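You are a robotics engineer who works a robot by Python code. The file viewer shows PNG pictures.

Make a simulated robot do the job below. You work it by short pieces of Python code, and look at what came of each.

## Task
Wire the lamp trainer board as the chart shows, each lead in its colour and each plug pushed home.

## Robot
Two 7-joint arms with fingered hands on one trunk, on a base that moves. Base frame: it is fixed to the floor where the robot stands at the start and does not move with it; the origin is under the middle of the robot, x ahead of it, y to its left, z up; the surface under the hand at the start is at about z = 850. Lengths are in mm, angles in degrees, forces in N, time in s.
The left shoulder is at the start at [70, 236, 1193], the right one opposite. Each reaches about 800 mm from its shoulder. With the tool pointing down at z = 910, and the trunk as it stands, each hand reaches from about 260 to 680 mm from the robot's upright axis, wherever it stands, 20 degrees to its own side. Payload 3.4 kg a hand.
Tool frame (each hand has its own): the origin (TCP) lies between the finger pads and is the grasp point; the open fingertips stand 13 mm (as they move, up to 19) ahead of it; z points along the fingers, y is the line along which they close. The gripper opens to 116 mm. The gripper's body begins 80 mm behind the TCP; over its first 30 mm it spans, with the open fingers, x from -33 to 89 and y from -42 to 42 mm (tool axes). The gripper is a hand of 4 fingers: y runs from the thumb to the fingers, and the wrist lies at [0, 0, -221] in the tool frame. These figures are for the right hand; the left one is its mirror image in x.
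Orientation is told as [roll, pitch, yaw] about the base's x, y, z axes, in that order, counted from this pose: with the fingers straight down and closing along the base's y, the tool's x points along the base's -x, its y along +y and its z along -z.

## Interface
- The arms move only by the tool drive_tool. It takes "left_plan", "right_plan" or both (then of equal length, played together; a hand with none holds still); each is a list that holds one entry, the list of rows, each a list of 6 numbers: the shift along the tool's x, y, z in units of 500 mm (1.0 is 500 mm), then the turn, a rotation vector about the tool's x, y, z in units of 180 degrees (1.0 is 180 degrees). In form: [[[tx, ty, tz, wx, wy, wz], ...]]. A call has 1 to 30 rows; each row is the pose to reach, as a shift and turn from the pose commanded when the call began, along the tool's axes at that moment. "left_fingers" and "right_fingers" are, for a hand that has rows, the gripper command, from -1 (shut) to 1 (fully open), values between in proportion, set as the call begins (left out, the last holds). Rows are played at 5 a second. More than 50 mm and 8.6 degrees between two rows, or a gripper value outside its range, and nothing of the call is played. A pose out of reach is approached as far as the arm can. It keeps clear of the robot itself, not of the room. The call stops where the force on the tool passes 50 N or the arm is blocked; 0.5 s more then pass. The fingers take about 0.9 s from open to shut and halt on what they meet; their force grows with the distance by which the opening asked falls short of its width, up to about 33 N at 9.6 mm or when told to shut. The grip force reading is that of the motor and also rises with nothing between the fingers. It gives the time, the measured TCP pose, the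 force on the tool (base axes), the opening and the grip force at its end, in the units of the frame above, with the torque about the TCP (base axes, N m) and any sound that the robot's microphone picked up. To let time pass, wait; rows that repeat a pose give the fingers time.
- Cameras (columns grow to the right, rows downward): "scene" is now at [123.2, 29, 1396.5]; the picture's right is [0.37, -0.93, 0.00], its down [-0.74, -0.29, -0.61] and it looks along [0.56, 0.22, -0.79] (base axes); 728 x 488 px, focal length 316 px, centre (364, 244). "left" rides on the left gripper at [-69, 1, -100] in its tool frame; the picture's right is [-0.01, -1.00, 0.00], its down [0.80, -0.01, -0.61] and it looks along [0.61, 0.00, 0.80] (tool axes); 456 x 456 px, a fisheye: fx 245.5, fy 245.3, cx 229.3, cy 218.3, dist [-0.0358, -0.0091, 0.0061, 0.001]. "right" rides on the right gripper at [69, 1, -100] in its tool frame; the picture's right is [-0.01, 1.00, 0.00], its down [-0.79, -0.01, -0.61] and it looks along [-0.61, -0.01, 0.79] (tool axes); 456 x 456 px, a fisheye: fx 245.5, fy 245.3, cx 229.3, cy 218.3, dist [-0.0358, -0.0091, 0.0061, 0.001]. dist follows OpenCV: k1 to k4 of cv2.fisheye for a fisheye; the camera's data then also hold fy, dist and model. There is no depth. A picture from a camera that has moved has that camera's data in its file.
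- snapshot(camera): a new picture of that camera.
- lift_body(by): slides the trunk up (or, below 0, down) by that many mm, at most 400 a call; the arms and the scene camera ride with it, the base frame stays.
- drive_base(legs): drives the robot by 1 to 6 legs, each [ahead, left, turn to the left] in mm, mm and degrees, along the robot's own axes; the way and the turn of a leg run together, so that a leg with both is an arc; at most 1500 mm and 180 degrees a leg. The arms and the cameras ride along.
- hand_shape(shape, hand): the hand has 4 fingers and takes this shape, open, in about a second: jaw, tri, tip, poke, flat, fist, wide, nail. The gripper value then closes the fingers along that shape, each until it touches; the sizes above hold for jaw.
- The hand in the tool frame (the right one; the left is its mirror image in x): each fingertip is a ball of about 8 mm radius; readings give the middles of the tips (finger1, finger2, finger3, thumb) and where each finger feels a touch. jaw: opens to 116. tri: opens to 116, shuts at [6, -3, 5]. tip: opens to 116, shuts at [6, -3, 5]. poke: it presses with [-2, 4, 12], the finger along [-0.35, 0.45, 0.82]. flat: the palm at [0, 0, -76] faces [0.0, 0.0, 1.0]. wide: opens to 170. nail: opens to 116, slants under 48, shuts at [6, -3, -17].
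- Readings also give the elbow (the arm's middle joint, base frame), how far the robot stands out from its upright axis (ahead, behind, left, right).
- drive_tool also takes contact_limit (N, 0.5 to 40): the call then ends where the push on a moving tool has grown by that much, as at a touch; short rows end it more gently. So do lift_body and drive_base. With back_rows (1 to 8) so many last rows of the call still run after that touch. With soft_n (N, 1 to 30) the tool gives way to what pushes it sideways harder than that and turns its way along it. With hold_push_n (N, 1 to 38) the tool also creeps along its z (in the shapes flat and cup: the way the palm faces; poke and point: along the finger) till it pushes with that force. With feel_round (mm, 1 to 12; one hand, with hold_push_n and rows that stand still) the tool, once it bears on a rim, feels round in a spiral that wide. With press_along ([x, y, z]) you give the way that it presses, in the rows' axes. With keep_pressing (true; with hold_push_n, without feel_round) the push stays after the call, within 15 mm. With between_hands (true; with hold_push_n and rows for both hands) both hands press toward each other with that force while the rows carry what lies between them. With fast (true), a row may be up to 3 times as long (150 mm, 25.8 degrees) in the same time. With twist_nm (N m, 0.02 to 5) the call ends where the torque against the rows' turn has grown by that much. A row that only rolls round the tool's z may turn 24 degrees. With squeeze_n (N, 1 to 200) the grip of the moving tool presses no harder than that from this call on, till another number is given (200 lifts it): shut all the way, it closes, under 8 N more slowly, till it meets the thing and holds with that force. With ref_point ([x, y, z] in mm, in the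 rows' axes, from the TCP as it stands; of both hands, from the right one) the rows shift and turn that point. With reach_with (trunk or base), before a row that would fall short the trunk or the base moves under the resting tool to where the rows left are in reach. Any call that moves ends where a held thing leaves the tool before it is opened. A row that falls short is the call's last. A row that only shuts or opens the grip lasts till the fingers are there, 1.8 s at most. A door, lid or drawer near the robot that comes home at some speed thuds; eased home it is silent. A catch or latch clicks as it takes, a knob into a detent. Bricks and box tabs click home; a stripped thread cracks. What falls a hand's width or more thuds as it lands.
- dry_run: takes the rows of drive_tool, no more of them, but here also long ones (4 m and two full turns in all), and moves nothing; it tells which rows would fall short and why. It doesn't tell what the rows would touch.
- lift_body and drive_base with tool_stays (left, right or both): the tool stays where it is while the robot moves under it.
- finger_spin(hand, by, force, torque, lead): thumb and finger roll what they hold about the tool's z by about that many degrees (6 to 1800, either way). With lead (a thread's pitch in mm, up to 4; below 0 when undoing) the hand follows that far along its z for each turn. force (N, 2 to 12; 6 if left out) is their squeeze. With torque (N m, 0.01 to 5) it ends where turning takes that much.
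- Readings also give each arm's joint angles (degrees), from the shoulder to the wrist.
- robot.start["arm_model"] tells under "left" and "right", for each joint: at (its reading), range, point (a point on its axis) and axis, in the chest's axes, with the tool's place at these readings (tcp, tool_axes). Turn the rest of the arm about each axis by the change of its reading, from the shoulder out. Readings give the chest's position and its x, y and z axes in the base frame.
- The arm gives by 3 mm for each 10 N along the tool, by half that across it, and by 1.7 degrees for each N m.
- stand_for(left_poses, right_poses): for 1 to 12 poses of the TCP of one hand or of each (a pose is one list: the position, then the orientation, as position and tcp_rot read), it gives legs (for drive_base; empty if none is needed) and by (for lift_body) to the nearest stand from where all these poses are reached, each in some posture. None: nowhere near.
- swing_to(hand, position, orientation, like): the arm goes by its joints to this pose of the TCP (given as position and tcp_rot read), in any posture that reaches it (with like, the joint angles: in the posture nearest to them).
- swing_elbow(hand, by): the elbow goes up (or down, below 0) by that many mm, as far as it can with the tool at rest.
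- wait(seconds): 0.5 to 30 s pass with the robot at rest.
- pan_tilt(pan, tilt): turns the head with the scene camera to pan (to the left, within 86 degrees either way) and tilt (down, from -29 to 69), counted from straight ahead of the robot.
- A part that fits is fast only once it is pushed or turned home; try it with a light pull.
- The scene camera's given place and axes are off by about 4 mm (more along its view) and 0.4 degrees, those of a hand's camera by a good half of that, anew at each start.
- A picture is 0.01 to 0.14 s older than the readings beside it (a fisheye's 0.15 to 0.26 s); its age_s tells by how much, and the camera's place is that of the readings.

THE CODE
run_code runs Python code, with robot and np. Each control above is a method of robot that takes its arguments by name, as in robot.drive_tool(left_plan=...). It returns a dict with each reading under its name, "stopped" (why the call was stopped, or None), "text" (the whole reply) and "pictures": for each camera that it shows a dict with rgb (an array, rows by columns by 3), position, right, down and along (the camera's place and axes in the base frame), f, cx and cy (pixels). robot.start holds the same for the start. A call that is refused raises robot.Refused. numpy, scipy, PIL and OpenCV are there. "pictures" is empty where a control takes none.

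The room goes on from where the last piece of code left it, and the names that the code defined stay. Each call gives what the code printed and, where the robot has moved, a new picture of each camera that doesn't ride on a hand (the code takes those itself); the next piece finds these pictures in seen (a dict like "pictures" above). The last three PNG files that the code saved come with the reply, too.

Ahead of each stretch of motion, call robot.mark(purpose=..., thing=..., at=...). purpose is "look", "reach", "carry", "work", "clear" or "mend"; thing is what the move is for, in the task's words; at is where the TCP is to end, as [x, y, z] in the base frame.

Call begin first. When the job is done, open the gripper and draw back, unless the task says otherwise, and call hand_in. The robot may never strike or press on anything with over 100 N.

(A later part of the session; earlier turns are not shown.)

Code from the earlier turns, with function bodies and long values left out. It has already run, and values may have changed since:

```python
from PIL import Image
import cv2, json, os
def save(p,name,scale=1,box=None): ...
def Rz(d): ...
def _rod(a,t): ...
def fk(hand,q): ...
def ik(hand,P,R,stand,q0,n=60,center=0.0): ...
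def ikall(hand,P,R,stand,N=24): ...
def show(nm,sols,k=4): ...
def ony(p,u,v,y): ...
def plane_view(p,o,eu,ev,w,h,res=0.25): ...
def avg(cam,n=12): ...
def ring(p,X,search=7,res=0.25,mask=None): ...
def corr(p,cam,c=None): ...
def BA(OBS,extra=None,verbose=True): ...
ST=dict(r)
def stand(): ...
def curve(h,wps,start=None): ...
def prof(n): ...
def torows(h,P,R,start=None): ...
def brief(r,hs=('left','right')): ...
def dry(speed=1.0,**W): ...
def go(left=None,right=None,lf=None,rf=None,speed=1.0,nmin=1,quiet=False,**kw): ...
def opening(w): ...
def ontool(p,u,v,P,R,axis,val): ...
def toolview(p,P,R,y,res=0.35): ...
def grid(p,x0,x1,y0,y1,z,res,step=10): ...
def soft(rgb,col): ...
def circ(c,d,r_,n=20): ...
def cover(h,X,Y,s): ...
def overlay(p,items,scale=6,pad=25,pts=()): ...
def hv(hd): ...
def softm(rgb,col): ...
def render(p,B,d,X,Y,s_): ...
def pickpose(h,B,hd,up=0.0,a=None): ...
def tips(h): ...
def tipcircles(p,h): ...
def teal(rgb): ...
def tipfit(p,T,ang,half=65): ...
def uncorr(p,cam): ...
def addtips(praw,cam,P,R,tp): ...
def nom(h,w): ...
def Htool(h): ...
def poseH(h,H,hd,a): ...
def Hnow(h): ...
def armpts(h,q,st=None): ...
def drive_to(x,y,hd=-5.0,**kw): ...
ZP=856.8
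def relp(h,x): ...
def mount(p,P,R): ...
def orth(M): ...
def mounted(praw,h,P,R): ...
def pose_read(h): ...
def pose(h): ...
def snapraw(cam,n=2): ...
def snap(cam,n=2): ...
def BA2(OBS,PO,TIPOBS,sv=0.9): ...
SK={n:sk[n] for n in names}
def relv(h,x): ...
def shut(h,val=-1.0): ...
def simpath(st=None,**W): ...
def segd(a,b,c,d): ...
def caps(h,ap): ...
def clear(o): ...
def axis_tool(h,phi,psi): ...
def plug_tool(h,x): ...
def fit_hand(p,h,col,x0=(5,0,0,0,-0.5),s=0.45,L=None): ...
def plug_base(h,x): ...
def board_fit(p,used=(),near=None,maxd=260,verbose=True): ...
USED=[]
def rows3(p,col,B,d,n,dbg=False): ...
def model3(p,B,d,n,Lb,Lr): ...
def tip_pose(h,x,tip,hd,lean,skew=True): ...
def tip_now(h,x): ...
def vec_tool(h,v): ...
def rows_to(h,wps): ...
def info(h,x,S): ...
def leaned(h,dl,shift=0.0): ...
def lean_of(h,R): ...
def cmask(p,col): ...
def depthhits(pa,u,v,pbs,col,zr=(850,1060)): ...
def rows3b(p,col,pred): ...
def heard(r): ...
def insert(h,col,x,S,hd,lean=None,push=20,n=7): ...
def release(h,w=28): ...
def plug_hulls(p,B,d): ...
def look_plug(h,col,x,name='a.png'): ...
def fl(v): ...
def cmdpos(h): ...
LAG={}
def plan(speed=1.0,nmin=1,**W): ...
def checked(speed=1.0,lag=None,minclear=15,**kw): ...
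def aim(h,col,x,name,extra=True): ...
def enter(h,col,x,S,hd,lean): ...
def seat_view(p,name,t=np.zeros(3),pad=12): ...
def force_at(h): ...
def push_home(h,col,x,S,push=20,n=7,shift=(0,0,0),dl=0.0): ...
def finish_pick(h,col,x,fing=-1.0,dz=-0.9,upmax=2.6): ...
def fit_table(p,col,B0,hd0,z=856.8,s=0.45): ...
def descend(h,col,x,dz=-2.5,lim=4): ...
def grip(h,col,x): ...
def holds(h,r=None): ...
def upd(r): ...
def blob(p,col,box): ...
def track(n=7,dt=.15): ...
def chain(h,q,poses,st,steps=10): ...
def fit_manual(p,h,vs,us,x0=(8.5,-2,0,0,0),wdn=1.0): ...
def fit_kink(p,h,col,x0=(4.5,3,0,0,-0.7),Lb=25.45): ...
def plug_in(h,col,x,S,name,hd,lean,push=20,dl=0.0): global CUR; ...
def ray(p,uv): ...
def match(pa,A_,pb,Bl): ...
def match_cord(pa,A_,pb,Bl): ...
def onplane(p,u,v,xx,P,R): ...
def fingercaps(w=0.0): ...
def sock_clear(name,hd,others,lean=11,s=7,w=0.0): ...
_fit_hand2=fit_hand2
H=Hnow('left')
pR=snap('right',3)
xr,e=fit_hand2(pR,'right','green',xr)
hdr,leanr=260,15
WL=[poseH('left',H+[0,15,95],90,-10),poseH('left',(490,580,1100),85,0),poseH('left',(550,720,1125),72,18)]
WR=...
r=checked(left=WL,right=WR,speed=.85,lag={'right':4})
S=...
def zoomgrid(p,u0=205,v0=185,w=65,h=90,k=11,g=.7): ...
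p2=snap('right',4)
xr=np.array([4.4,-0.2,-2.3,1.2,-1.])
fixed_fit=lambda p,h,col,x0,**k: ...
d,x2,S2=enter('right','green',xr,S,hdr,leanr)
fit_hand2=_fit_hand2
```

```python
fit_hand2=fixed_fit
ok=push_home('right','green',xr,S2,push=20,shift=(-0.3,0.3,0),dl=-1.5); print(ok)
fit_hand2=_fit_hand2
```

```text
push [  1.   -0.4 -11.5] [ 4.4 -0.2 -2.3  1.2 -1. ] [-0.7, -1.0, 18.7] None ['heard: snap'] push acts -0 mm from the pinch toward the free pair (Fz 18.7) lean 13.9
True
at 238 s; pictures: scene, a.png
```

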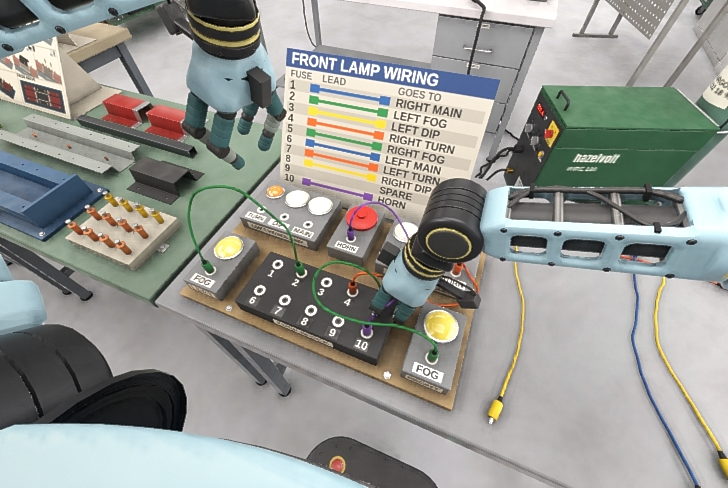

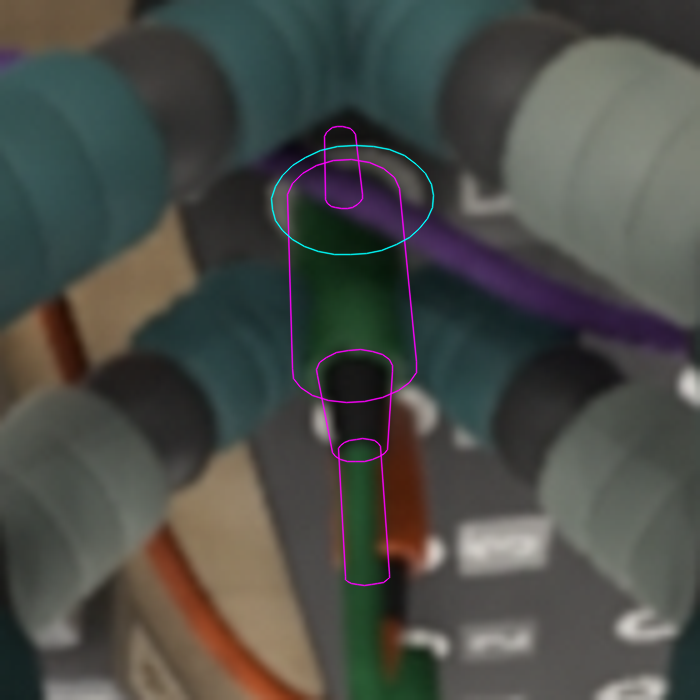

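```python
USED.append('5'); H=Hnow('right')
robot.mark(purpose="clear", thing="green plug in fuse socket 5", at=[530,400,1060])
release('right',26)
r=checked(right=[poseH('right',H+[0,-12,70],258,-12),poseH('right',(540,400,1050),228,0)])
ps=snap('scene'); save(ps,'s.png',2); save(snap('right'),'h.png',2)
```

```text
right [527.2, 388.2, 1053.5] [0.1, 0.1, 47.7] F [-0.2, 0.0, 0.5] w 26.8 g 0.1 q [119.0, 26.0, -102.0, 108.0, 115.0, -84.0, -64.0]
t 241.7 stopped None chest [141.0, 456.2, 1179.3] ["right joints allow a turn about the tool's z of: [270.0, -110.0]"]
at 242 s; pictures: scene, s.png, h.png
```

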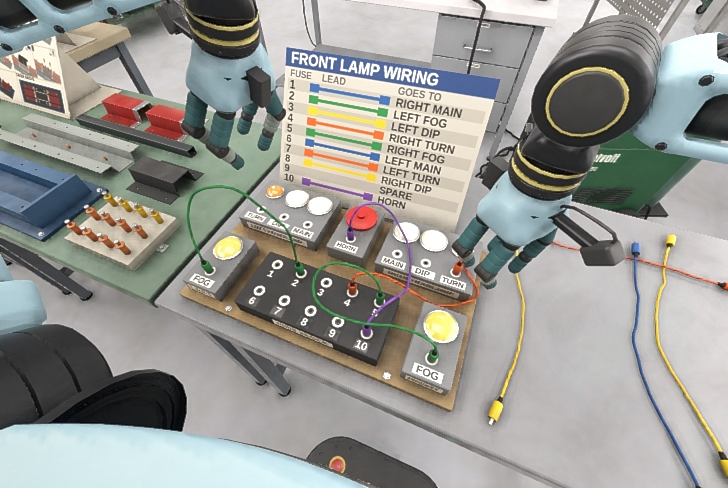

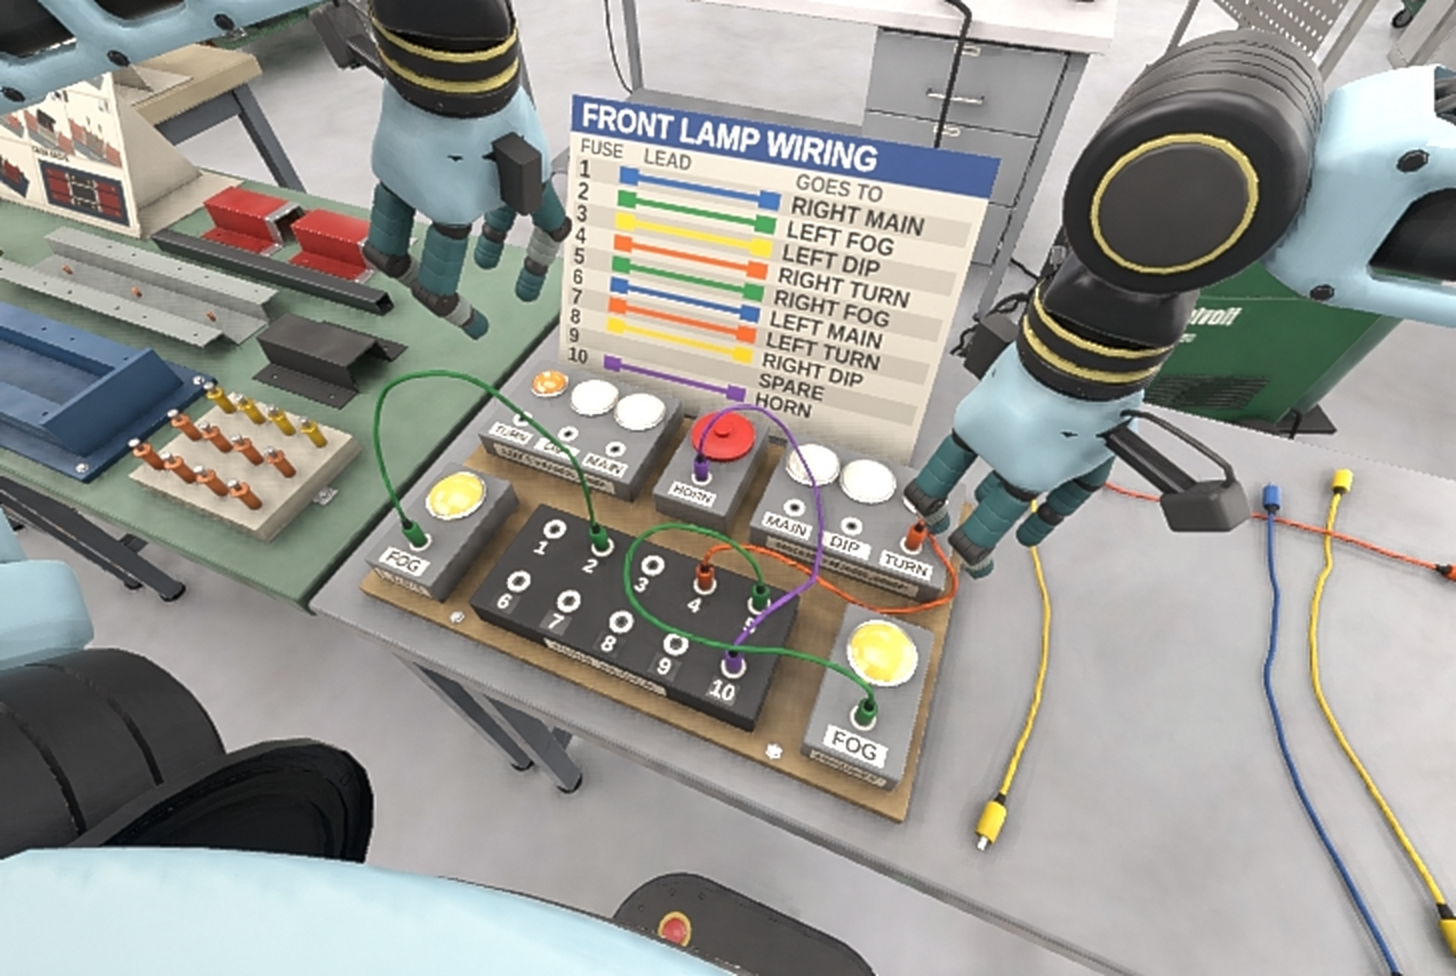

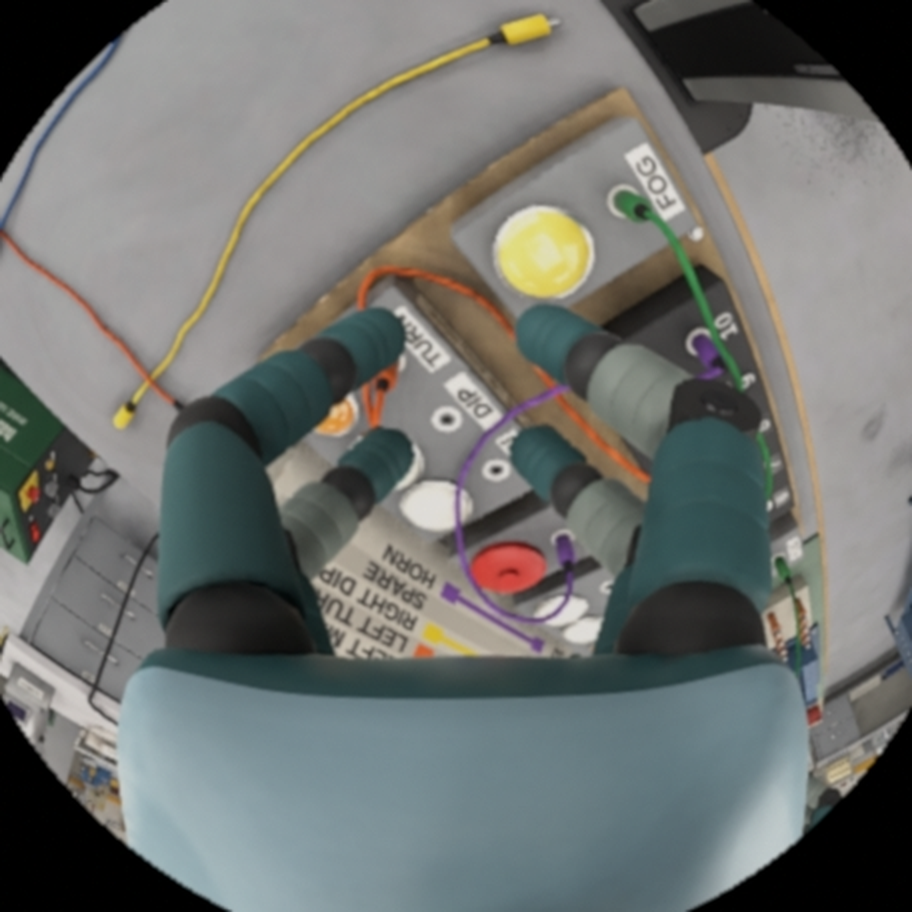

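```python
robot.mark(purpose="reach", thing="first blue lead, near plug", at=[383,57,876])
r=drive_to(148,158,-4)
def survey(col,n0,f0):
    s=snap('scene',3)
    xn,e1=fit_table(s,col,n0[:2],n0[2],z=ZP); xf,e2=fit_table(s,col,f0[:2],f0[2],z=ZP); print(xn,round(e1,2),xf,round(e2,2))
    Image.fromarray(np.hstack([overlay(s,[(np.r_[xn[:2],ZP],hv(xn[2]))],pad=10),overlay(s,[(np.r_[xf[:2],ZP],hv(xf[2]))],pad=10)])).save('a.png')
    Image.fromarray(grid(s,330,900,-200,400,853,.6,50)).save('b.png'); return xn,xf
xn,xf=survey('blue',(388,57,175),(790,58,-7))
WR=[poseH('right',(470,85,990),195,28),pickpose('right',xn[:2],xn[2],65,60),pickpose('right',xn[:2],xn[2],24)]
WL=[poseH('left',(640,350,1100),48,35),poseH('left',(690,xf[1]+185,1055),30,50)]
o=simpath(left=WL,right=WR); clear(o)
```

```text
stand [ 146.3  152.    -4.2 1177.1] None
[385.6  56.5 173.3] 0.05 [827.9  29.3  40.3] 0.41
left max err 0.0 min margin 3 end q [ 121.   16. -115.  104.   71.  -92. -152.] elbow [ 476.  415. 1307.]
right max err 0.0 min margin 12 end q [  69.   26. -101.   87.  138. -103.  -27.] elbow [ 433. -203. 1082.]
clearance [189. 169. 150. 134. 120. 111. 112. 115. 116. 118. 118. 123. 128.]
at 244 s; pictures: scene, a.png, b.png
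```

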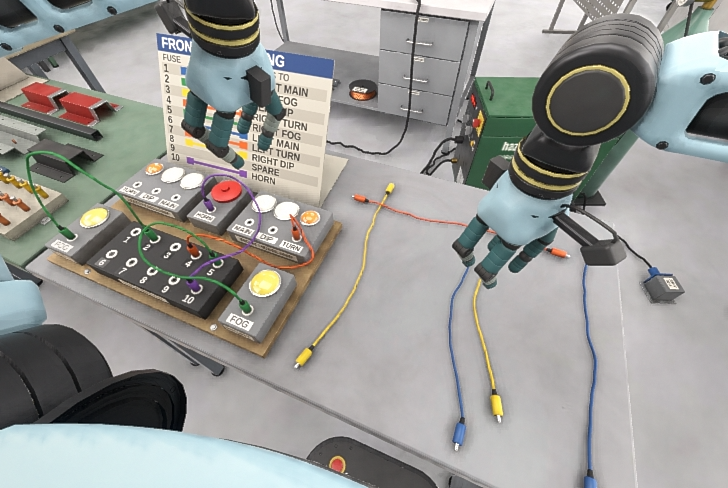

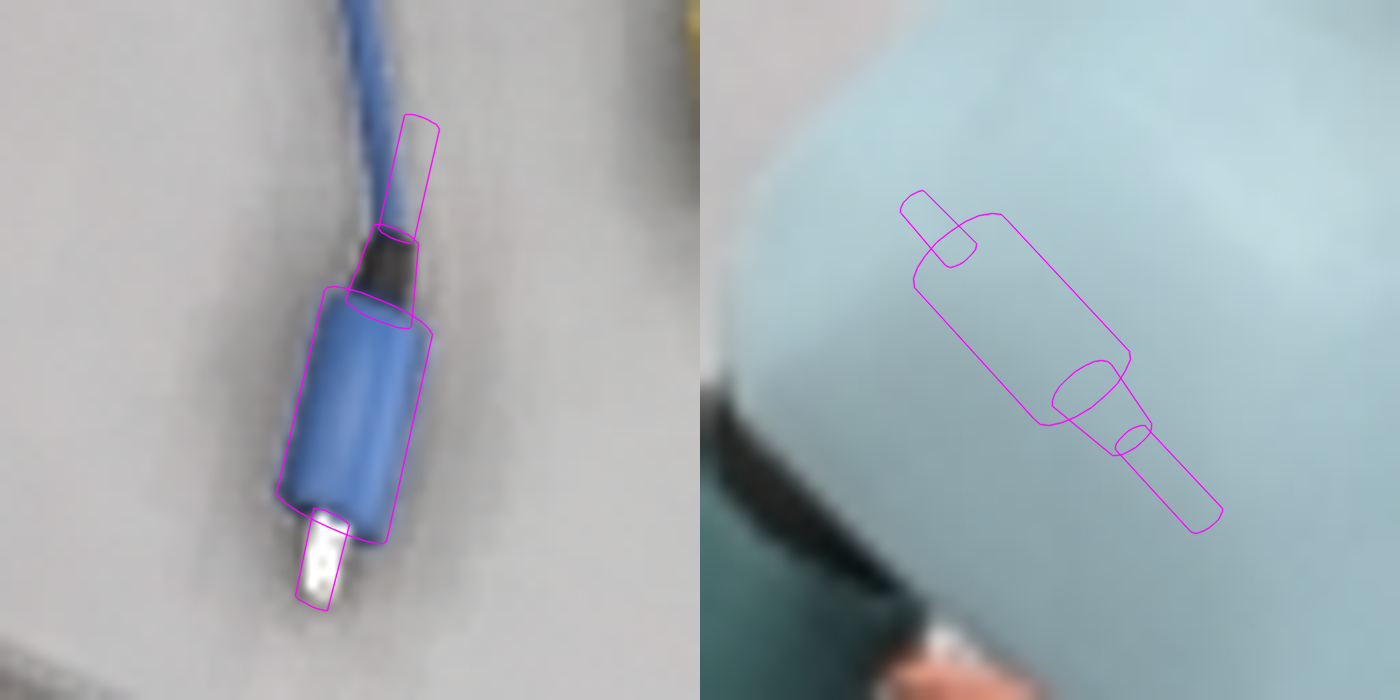

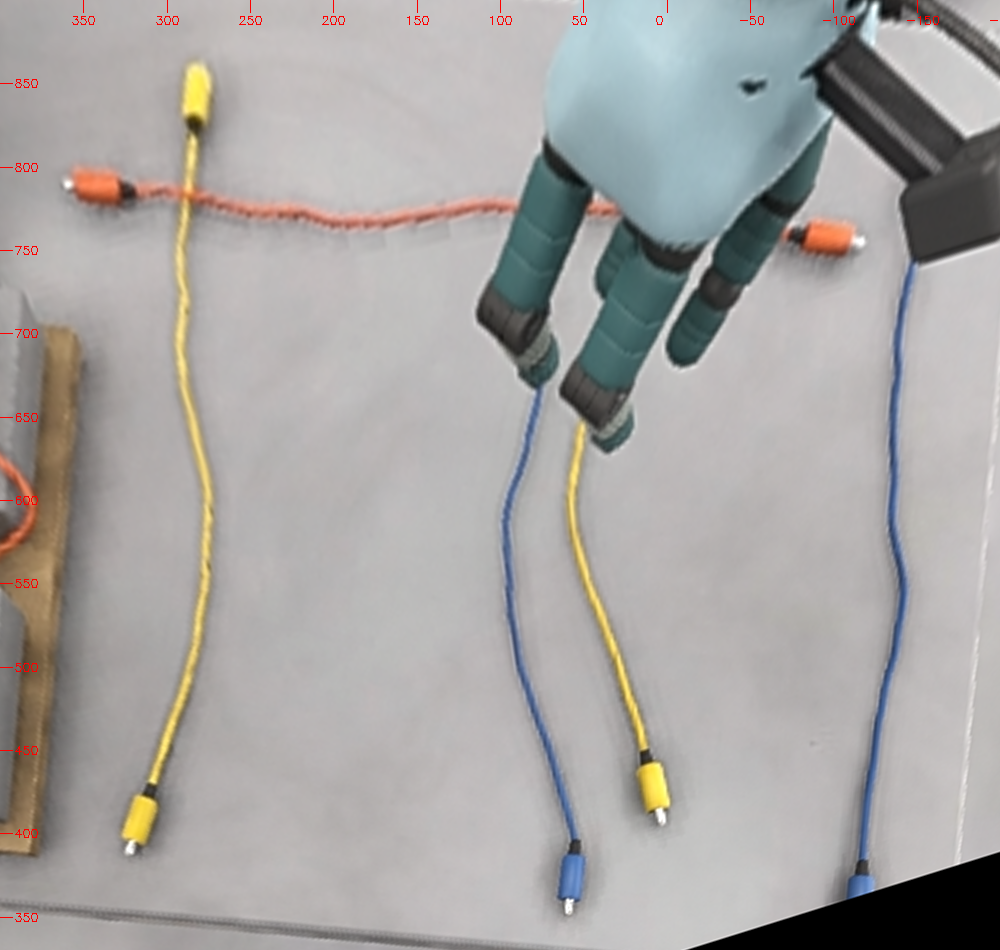

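```python
xf=np.array([790,58,-7.])
WR=[poseH('right',(470,85,990),195,28),pickpose('right',xn[:2],182,65,60),pickpose('right',xn[:2],181,24,71.5)]
WL=[poseH('left',(640,350,1100),48,35),poseH('left',(690,xf[1]+180,1055),30,50)]
r=checked(left=WL,right=WR,rf=opening(24),lf=opening(25))
if r:
    xn,e=look_plug('right','blue',xn,'b.png'); save(snap('right'),'h.png',2)
    s=snap('scene',3); xf,e=fit_table(s,'blue',xf[:2],xf[2],z=ZP); print(xf,e)
```

```text
left [698.6, 241.7, 1072.1] [0.3, -50.1, 30.2] F [-1.4, 0.4, 0.3] w 23.9 g 0.1 q [119.0, 22.0, -113.0, 108.0, 68.0, -94.0, -153.0]
right [377.4, 57.2, 900.1] [-0.8, 71.5, 0.0] F [0.3, 0.1, 0.2] w 24.5 g 0.1 q [83.0, 18.0, -119.0, 87.0, 146.0, -99.0, -37.0]
t 248.2 stopped None chest [153.5, 153.2, 1178.2] ["left joints allow a turn about the tool's z of: [20.0, -340.0]", "right joints allow a turn about the tool's z of: [220.0, -150.0]"]
right [386.2  57.8 173.2] 0.12 back 6.9 side 1.8 up 24.0 dyaw 7.7
[787.1  61.8  -9.4] 0.13567973576559658
at 248 s; pictures: scene, b.png, h.png
```

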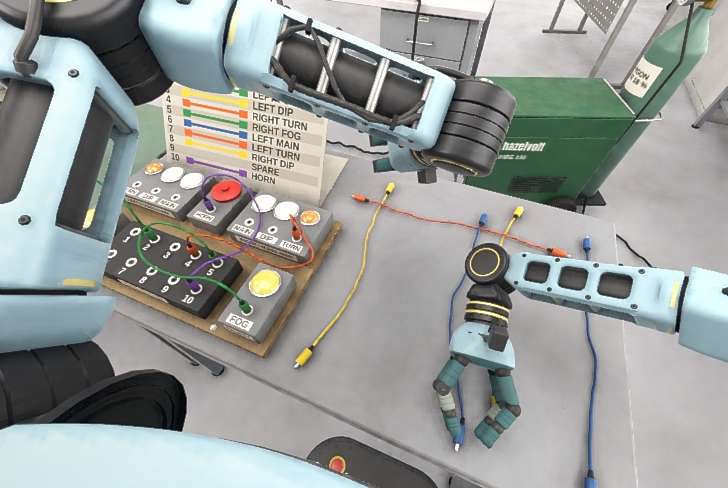

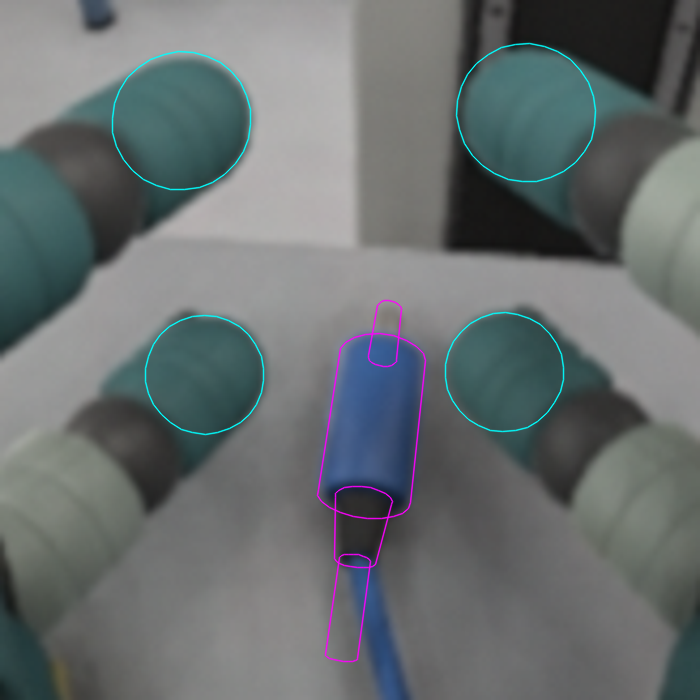

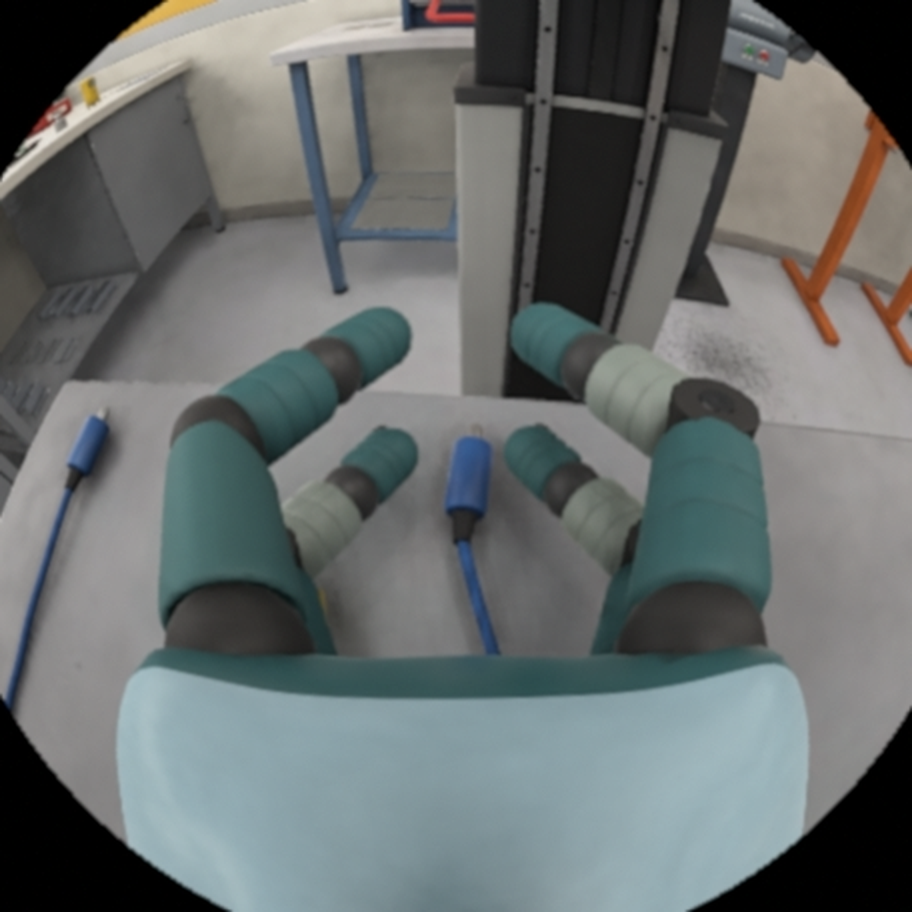

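```python
def descend(h,col,x,dz=-2.5,lim=4,hd=None,a=None,side=0.0,back=0.0):
    hd=x[2] if hd is None else hd; B=x[:2]+side*hv(hd+90)[:2]+back*hv(hd)[:2]
    z0=relv(h,x)[2]-1.3; zs=[z for z in (14,) if z<z0-3]+[8,3,dz]
    r=upd(robot.drive_tool(**{h+'_plan':rows_to(h,[pickpose(h,B,hd,z,a) for z in zs])},contact_limit=lim))
    print('stopped' if r['stopped'] else 'free','F',ST[h+'_wrist_force'],'T',ST[h+'_ft_torque'],r.get(h+'_touch'))
    return look_plug(h,col,x)
xn,e=descend('right','blue',xn,hd=182,a=71.5,side=-0.8,back=-0.5); save(snap('right'),'h.png',2)
```

```text
stopped F [-1.4, 0.1, 2.9] T [-0.11, -0.09, 0.0] [None, None, [-26.0, -46.4, -32.7], None]
right [385.9  57.3 173.4] 0.14 back 3.9 side 0.7 up 1.0 dyaw 8.8
at 250 s; pictures: scene, a.png, h.png
```

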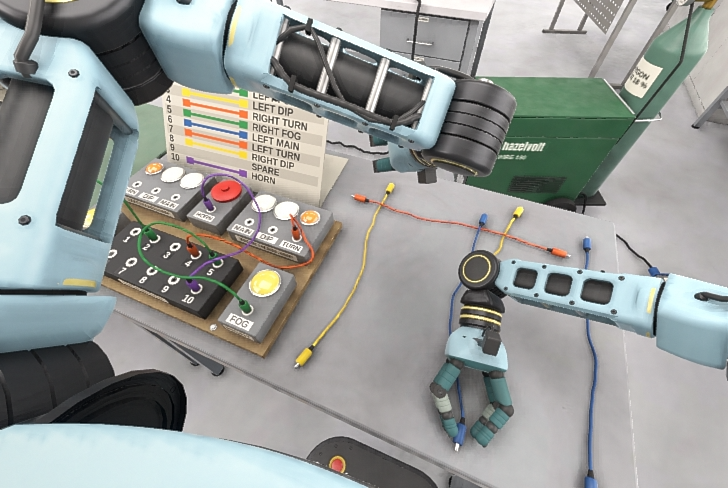

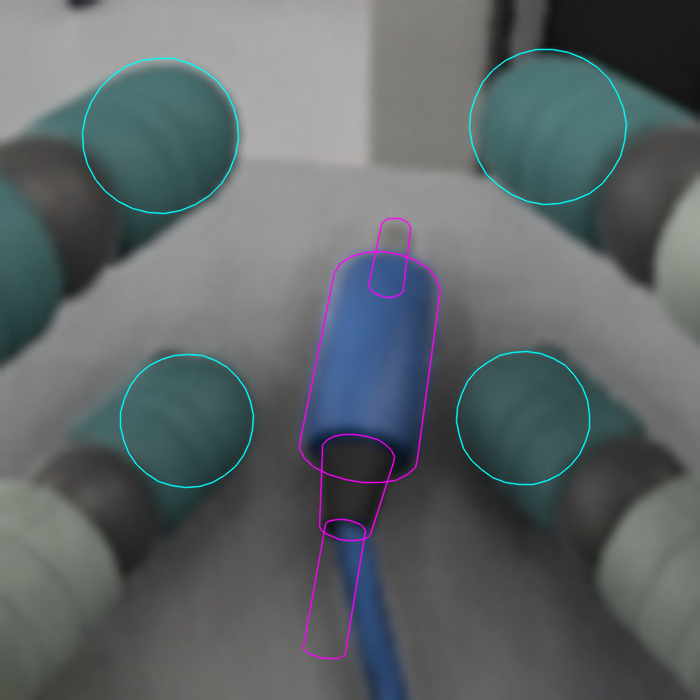

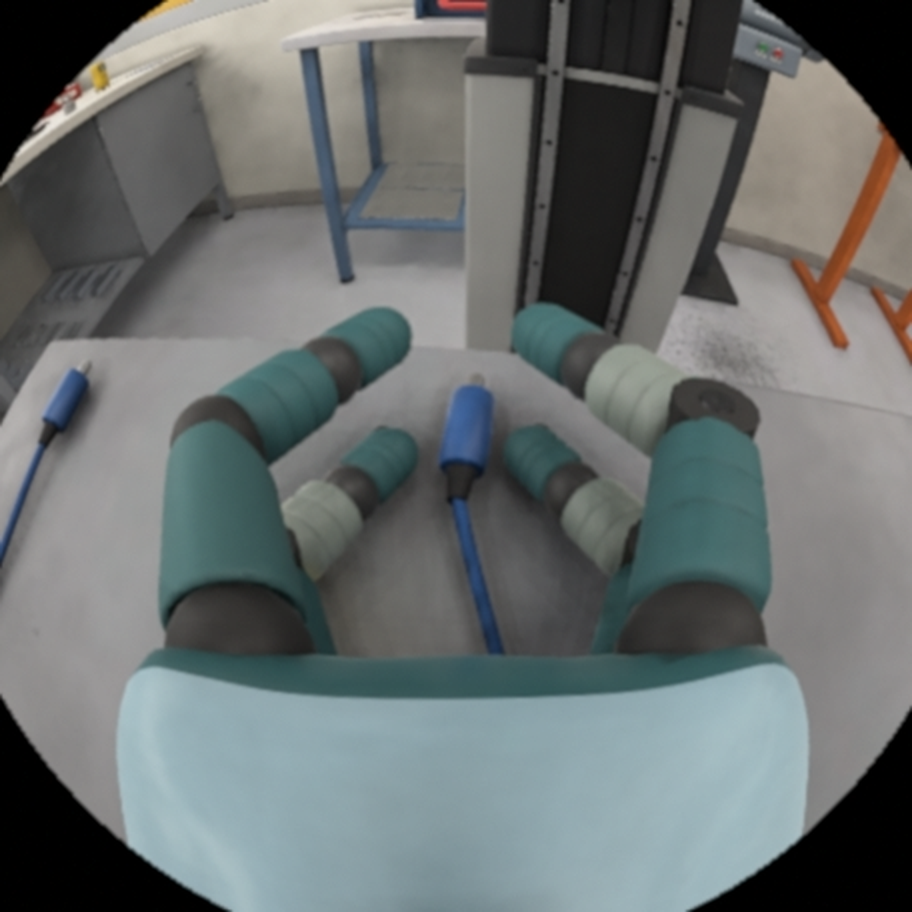

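```python
B=xn[:2]+0.6*hv(182)[:2]
r=upd(robot.drive_tool(right_plan=rows_to('right',[pickpose('right',B,182,z,a) for z,a in ((0,69.5),(-1.5,68.5),(-2.5,68.5))]),contact_limit=4))
print(r['stopped'],ST['right_wrist_force'],r.get('right_touch')); xn,e=look_plug('right','blue',xn)
```

```text
stopped in row 3 (right hand): the force on the tool changed by as much as was asked; the commanded pose now lies on the row's line, as far along as the tool got [0.3, -0.7, 2.3] [None, [-24.3, 21.0, 13.1], [-24.9, -21.9, 13.2], None]
right [387.   57.7 173.5] 0.13 back 5.6 side 0.8 up -0.2 dyaw 8.6
at 251 s; pictures: scene, a.png
```

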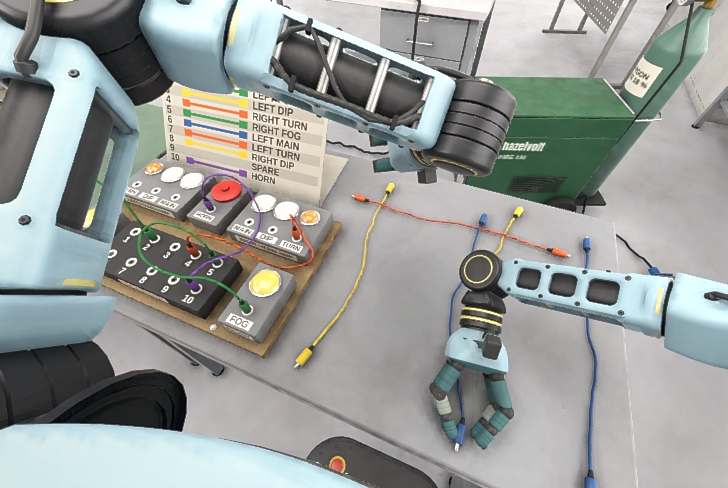

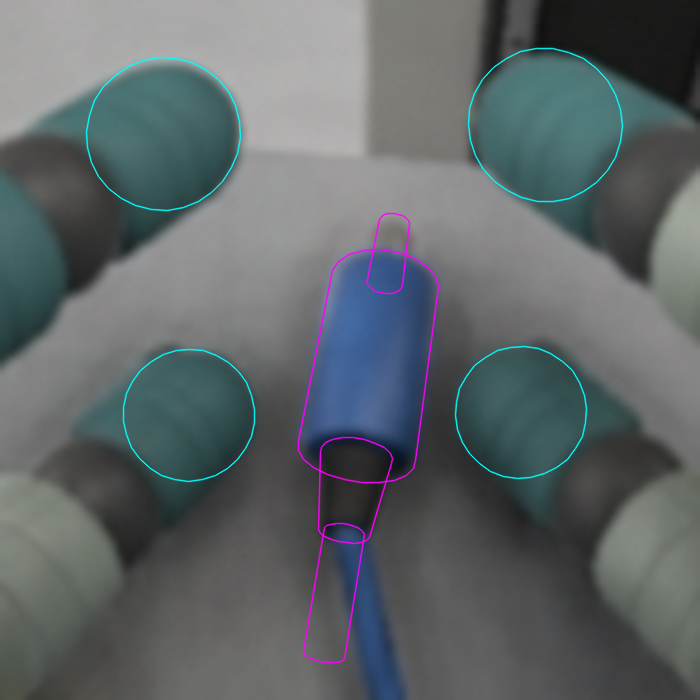

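```python
t=grip('right','blue',xn)
if holds('right'):
    H=Hnow('right')
    WR=[poseH('right',H+[6,0,26],183,62),poseH('right',(468,-10,928),190,0)]
    WL=[poseH('left',(762,xf[1]+85,1000),2,64),pickpose('left',xf[:2]+[4,4],xf[2],32,70)]
    LAG.update(left=6); clear(simpath(left=WL,right=WR)); LAG.clear()
    robot.mark(purpose="reach", thing="first blue lead, far plug", at=fl(pickpose('left',xf[:2],xf[2])[0]))
    r=checked(lag={'left':6},left=WL,right=WR); holds('right')
    pL=snap('left'); save(pL,'l.png',2); Image.fromarray(grid(pL,710,870,-20,150,ZP,.2)).save('b.png')
```

```text
grip 33.1 F [-0.4, -0.9, 2.3] touch [None, [-18.2, 5.9, 4.6], [-19.0, -8.6, 6.0], None] [[20.1, 4.8, 3.3], [-19.6, 9.8, 5.8], [-19.5, -12.7, 5.0], [18.2, -3.9, 0.9]]
right holds: half gap 7.2, offset -0.4
left max err 0.0 min margin 18 end q [  90.   -2. -128.   75.   16.  -60. -149.] elbow [ 507.  333. 1161.]
right max err 0.0 min margin 5 end q [  95.   54. -101.  139.   87.  -84.  -20.] elbow [ 371. -306. 1190.]
clearance [107.  83.  73.  70.  60.  61.  65.  75.  90. 105.  96.  86.  83.  82.]
left [798.3, 65.1, 911.8] [0.0, -70.0, -9.3] F [0.0, 0.3, -0.1] w 23.9 g 0.1 q [92.0, -2.0, -130.0, 76.0, 17.0, -60.0, -147.0]
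right [447.0, -12.3, 933.4] [0.3, -0.2, 10.0] F [0.3, 0.1, 0.9] w 2.9 g 33.6 q [118.0, 49.0, -121.0, 140.0, 94.0, -70.0, -19.0]
t 257.5 stopped None chest [151.6, 151.9, 1176.4] ['right_touch: [-, [-18.2, 6.1, 4.9], [-18.6, -8.4, 5.1], -]', "left joints allow a turn about the tool's z of: [40.0, -310.0]", "right joints allow a turn about the tool's z of: [190.0, -150.0]"]
right holds: half gap 7.2, offset -0.6
at 258 s; pictures: scene, a.png, l.png, b.png
```

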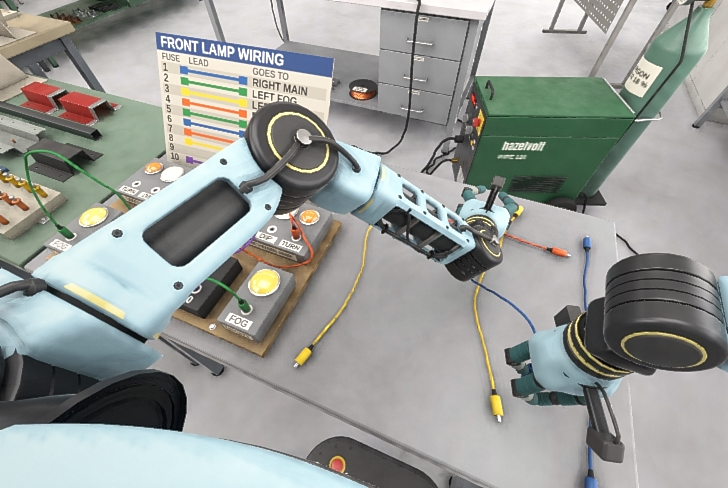

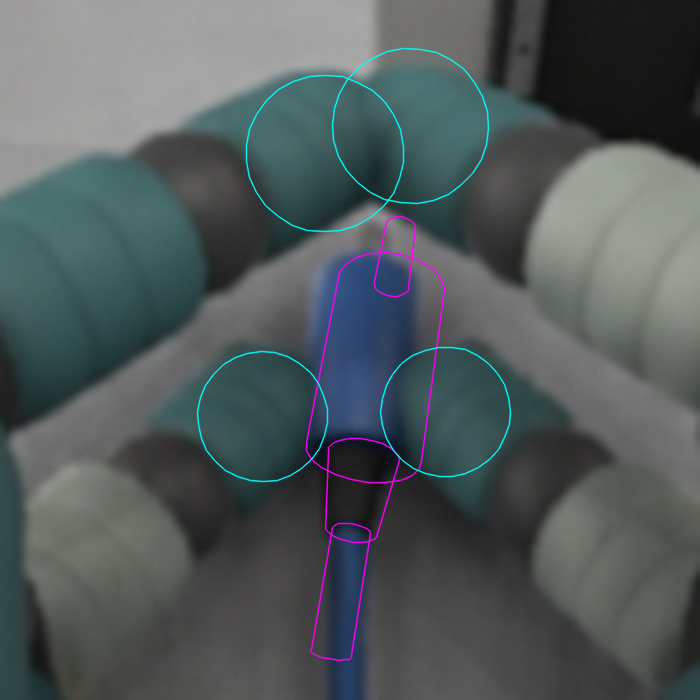

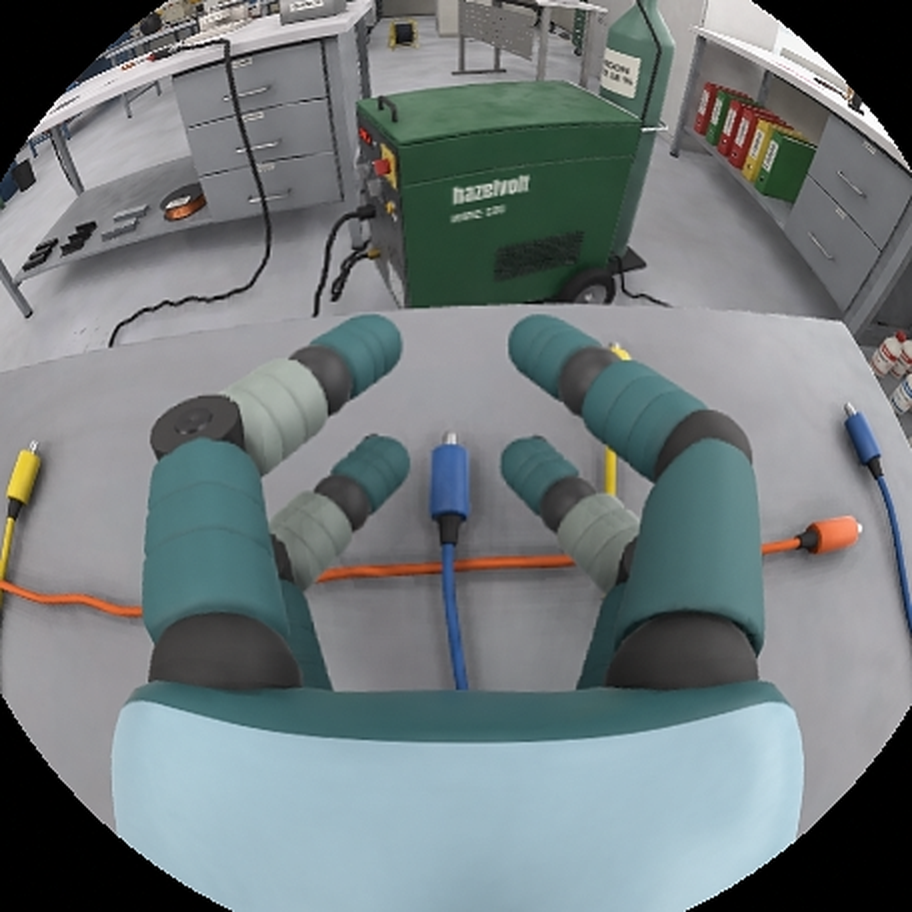

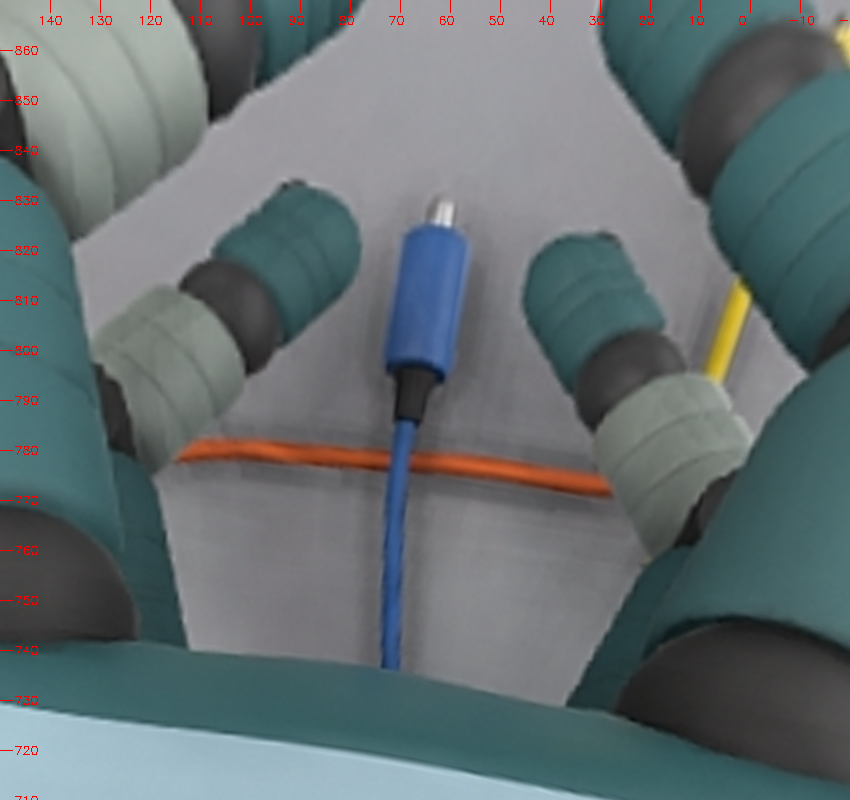

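```python
xf,e=look_plug('left','blue',np.array([795,67,-10.]),'b.png')
if e<0.2: xf,e=descend('left','blue',xf,a=70,back=-0.5)
```

```text
left [795.7  66.9  -9.2] 0.09 back -0.0 side -1.8 up 36.3 dyaw -0.1
stopped F [-0.3, 0.3, 0.5] T [0.0, 0.0, -0.03] [None, None, [25.9, -20.7, 8.9], None]
left [796.3  67.3  -9.4] 0.11 back 5.9 side -0.0 up 1.3 dyaw 0.2
at 260 s; pictures: scene, b.png, a.png
```

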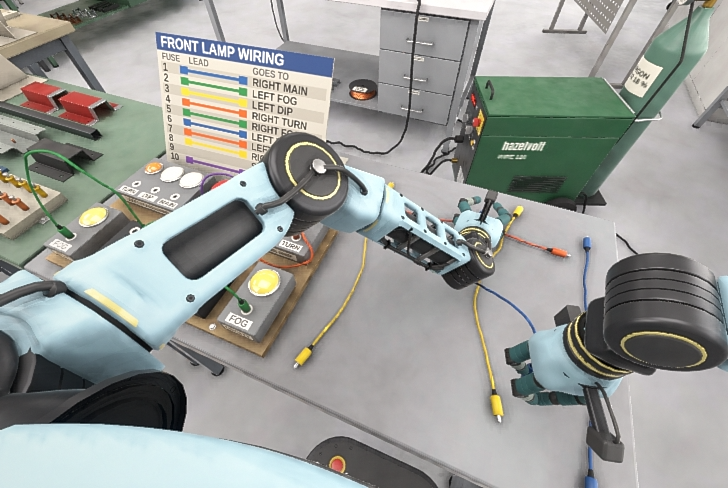

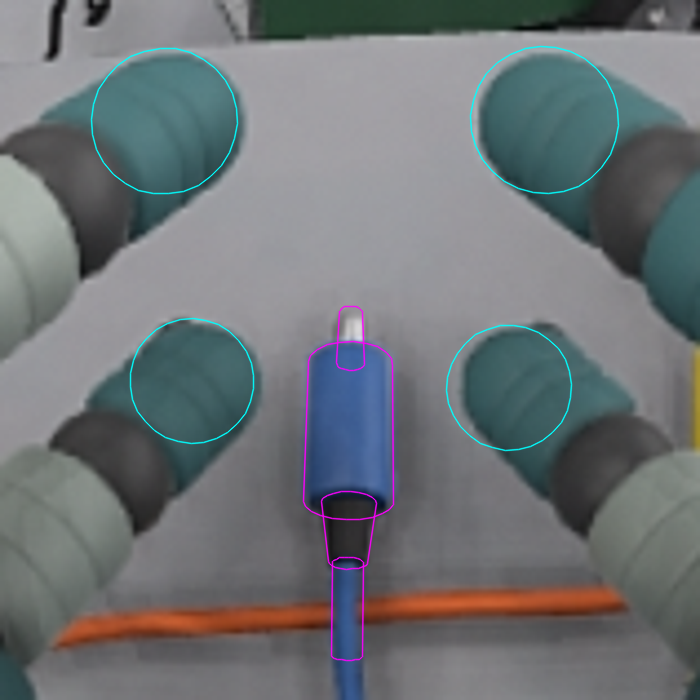

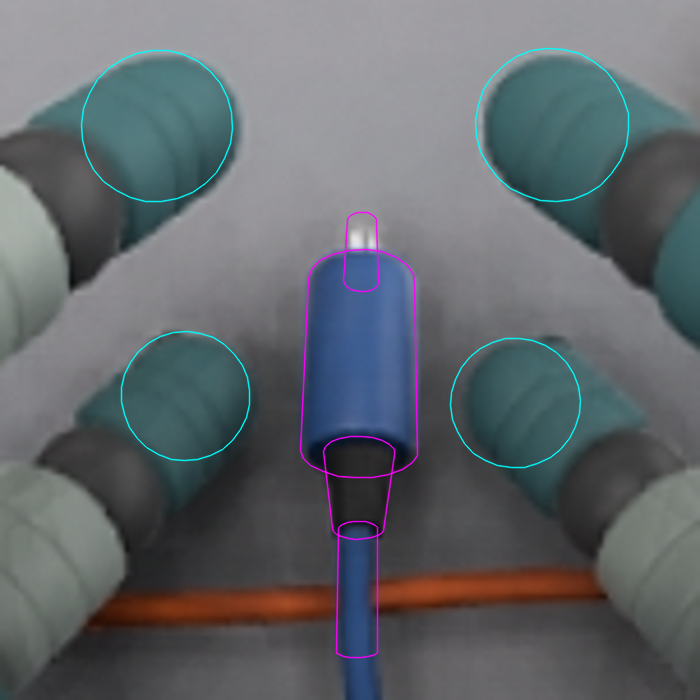

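```python
t=grip('left','blue',xf); holds('left')
print(ps['position'],s['position'])
save(s,'s.png',4,(0,120,360,380))
Ag=np.array([(390,500),(380,470),(378,410),(400,380),(440,373),(490,385),(540,425),(580,470),(592,505)])/2
Bg=[(60,228),(40,205),(28,175),(32,156),(50,153),(80,170),(115,195),(135,215),(147,228)]
o=match_cord(ps,Ag,s,Bg)
```

```text
grip 33.0 F [0.6, 1.3, 2.4] touch [None, [19.5, 5.6, 4.5], [19.6, -8.2, 4.8], None] [[-18.4, 6.7, 6.4], [18.7, 11.4, 4.0], [19.1, -12.1, 5.6], [-19.4, -1.8, 3.9]]
left holds: half gap 6.9, offset 0.6
[ 265.8  471.9 1382.4] [ 278.4  167.9 1381.4]
[195. 250.] [481. 843. 950.] 0.1
[190. 235.] [486. 839. 985.] 0.0
[189. 205.] [ 508.  829. 1036.] 0.1
[200. 190.] [ 518.  803. 1065.] 0.1
[220. 186.] [ 529.  774. 1070.] 0.1
[245. 192.] [ 496.  701. 1109.] 0.1
[270. 212.] [ 511.  687. 1061.] 0.1
[290. 235.] [ 514.  668. 1015.] 0.3
[296. 252.] [519. 670. 963.] 0.1
at 262 s; pictures: scene, a.png, s.png
```

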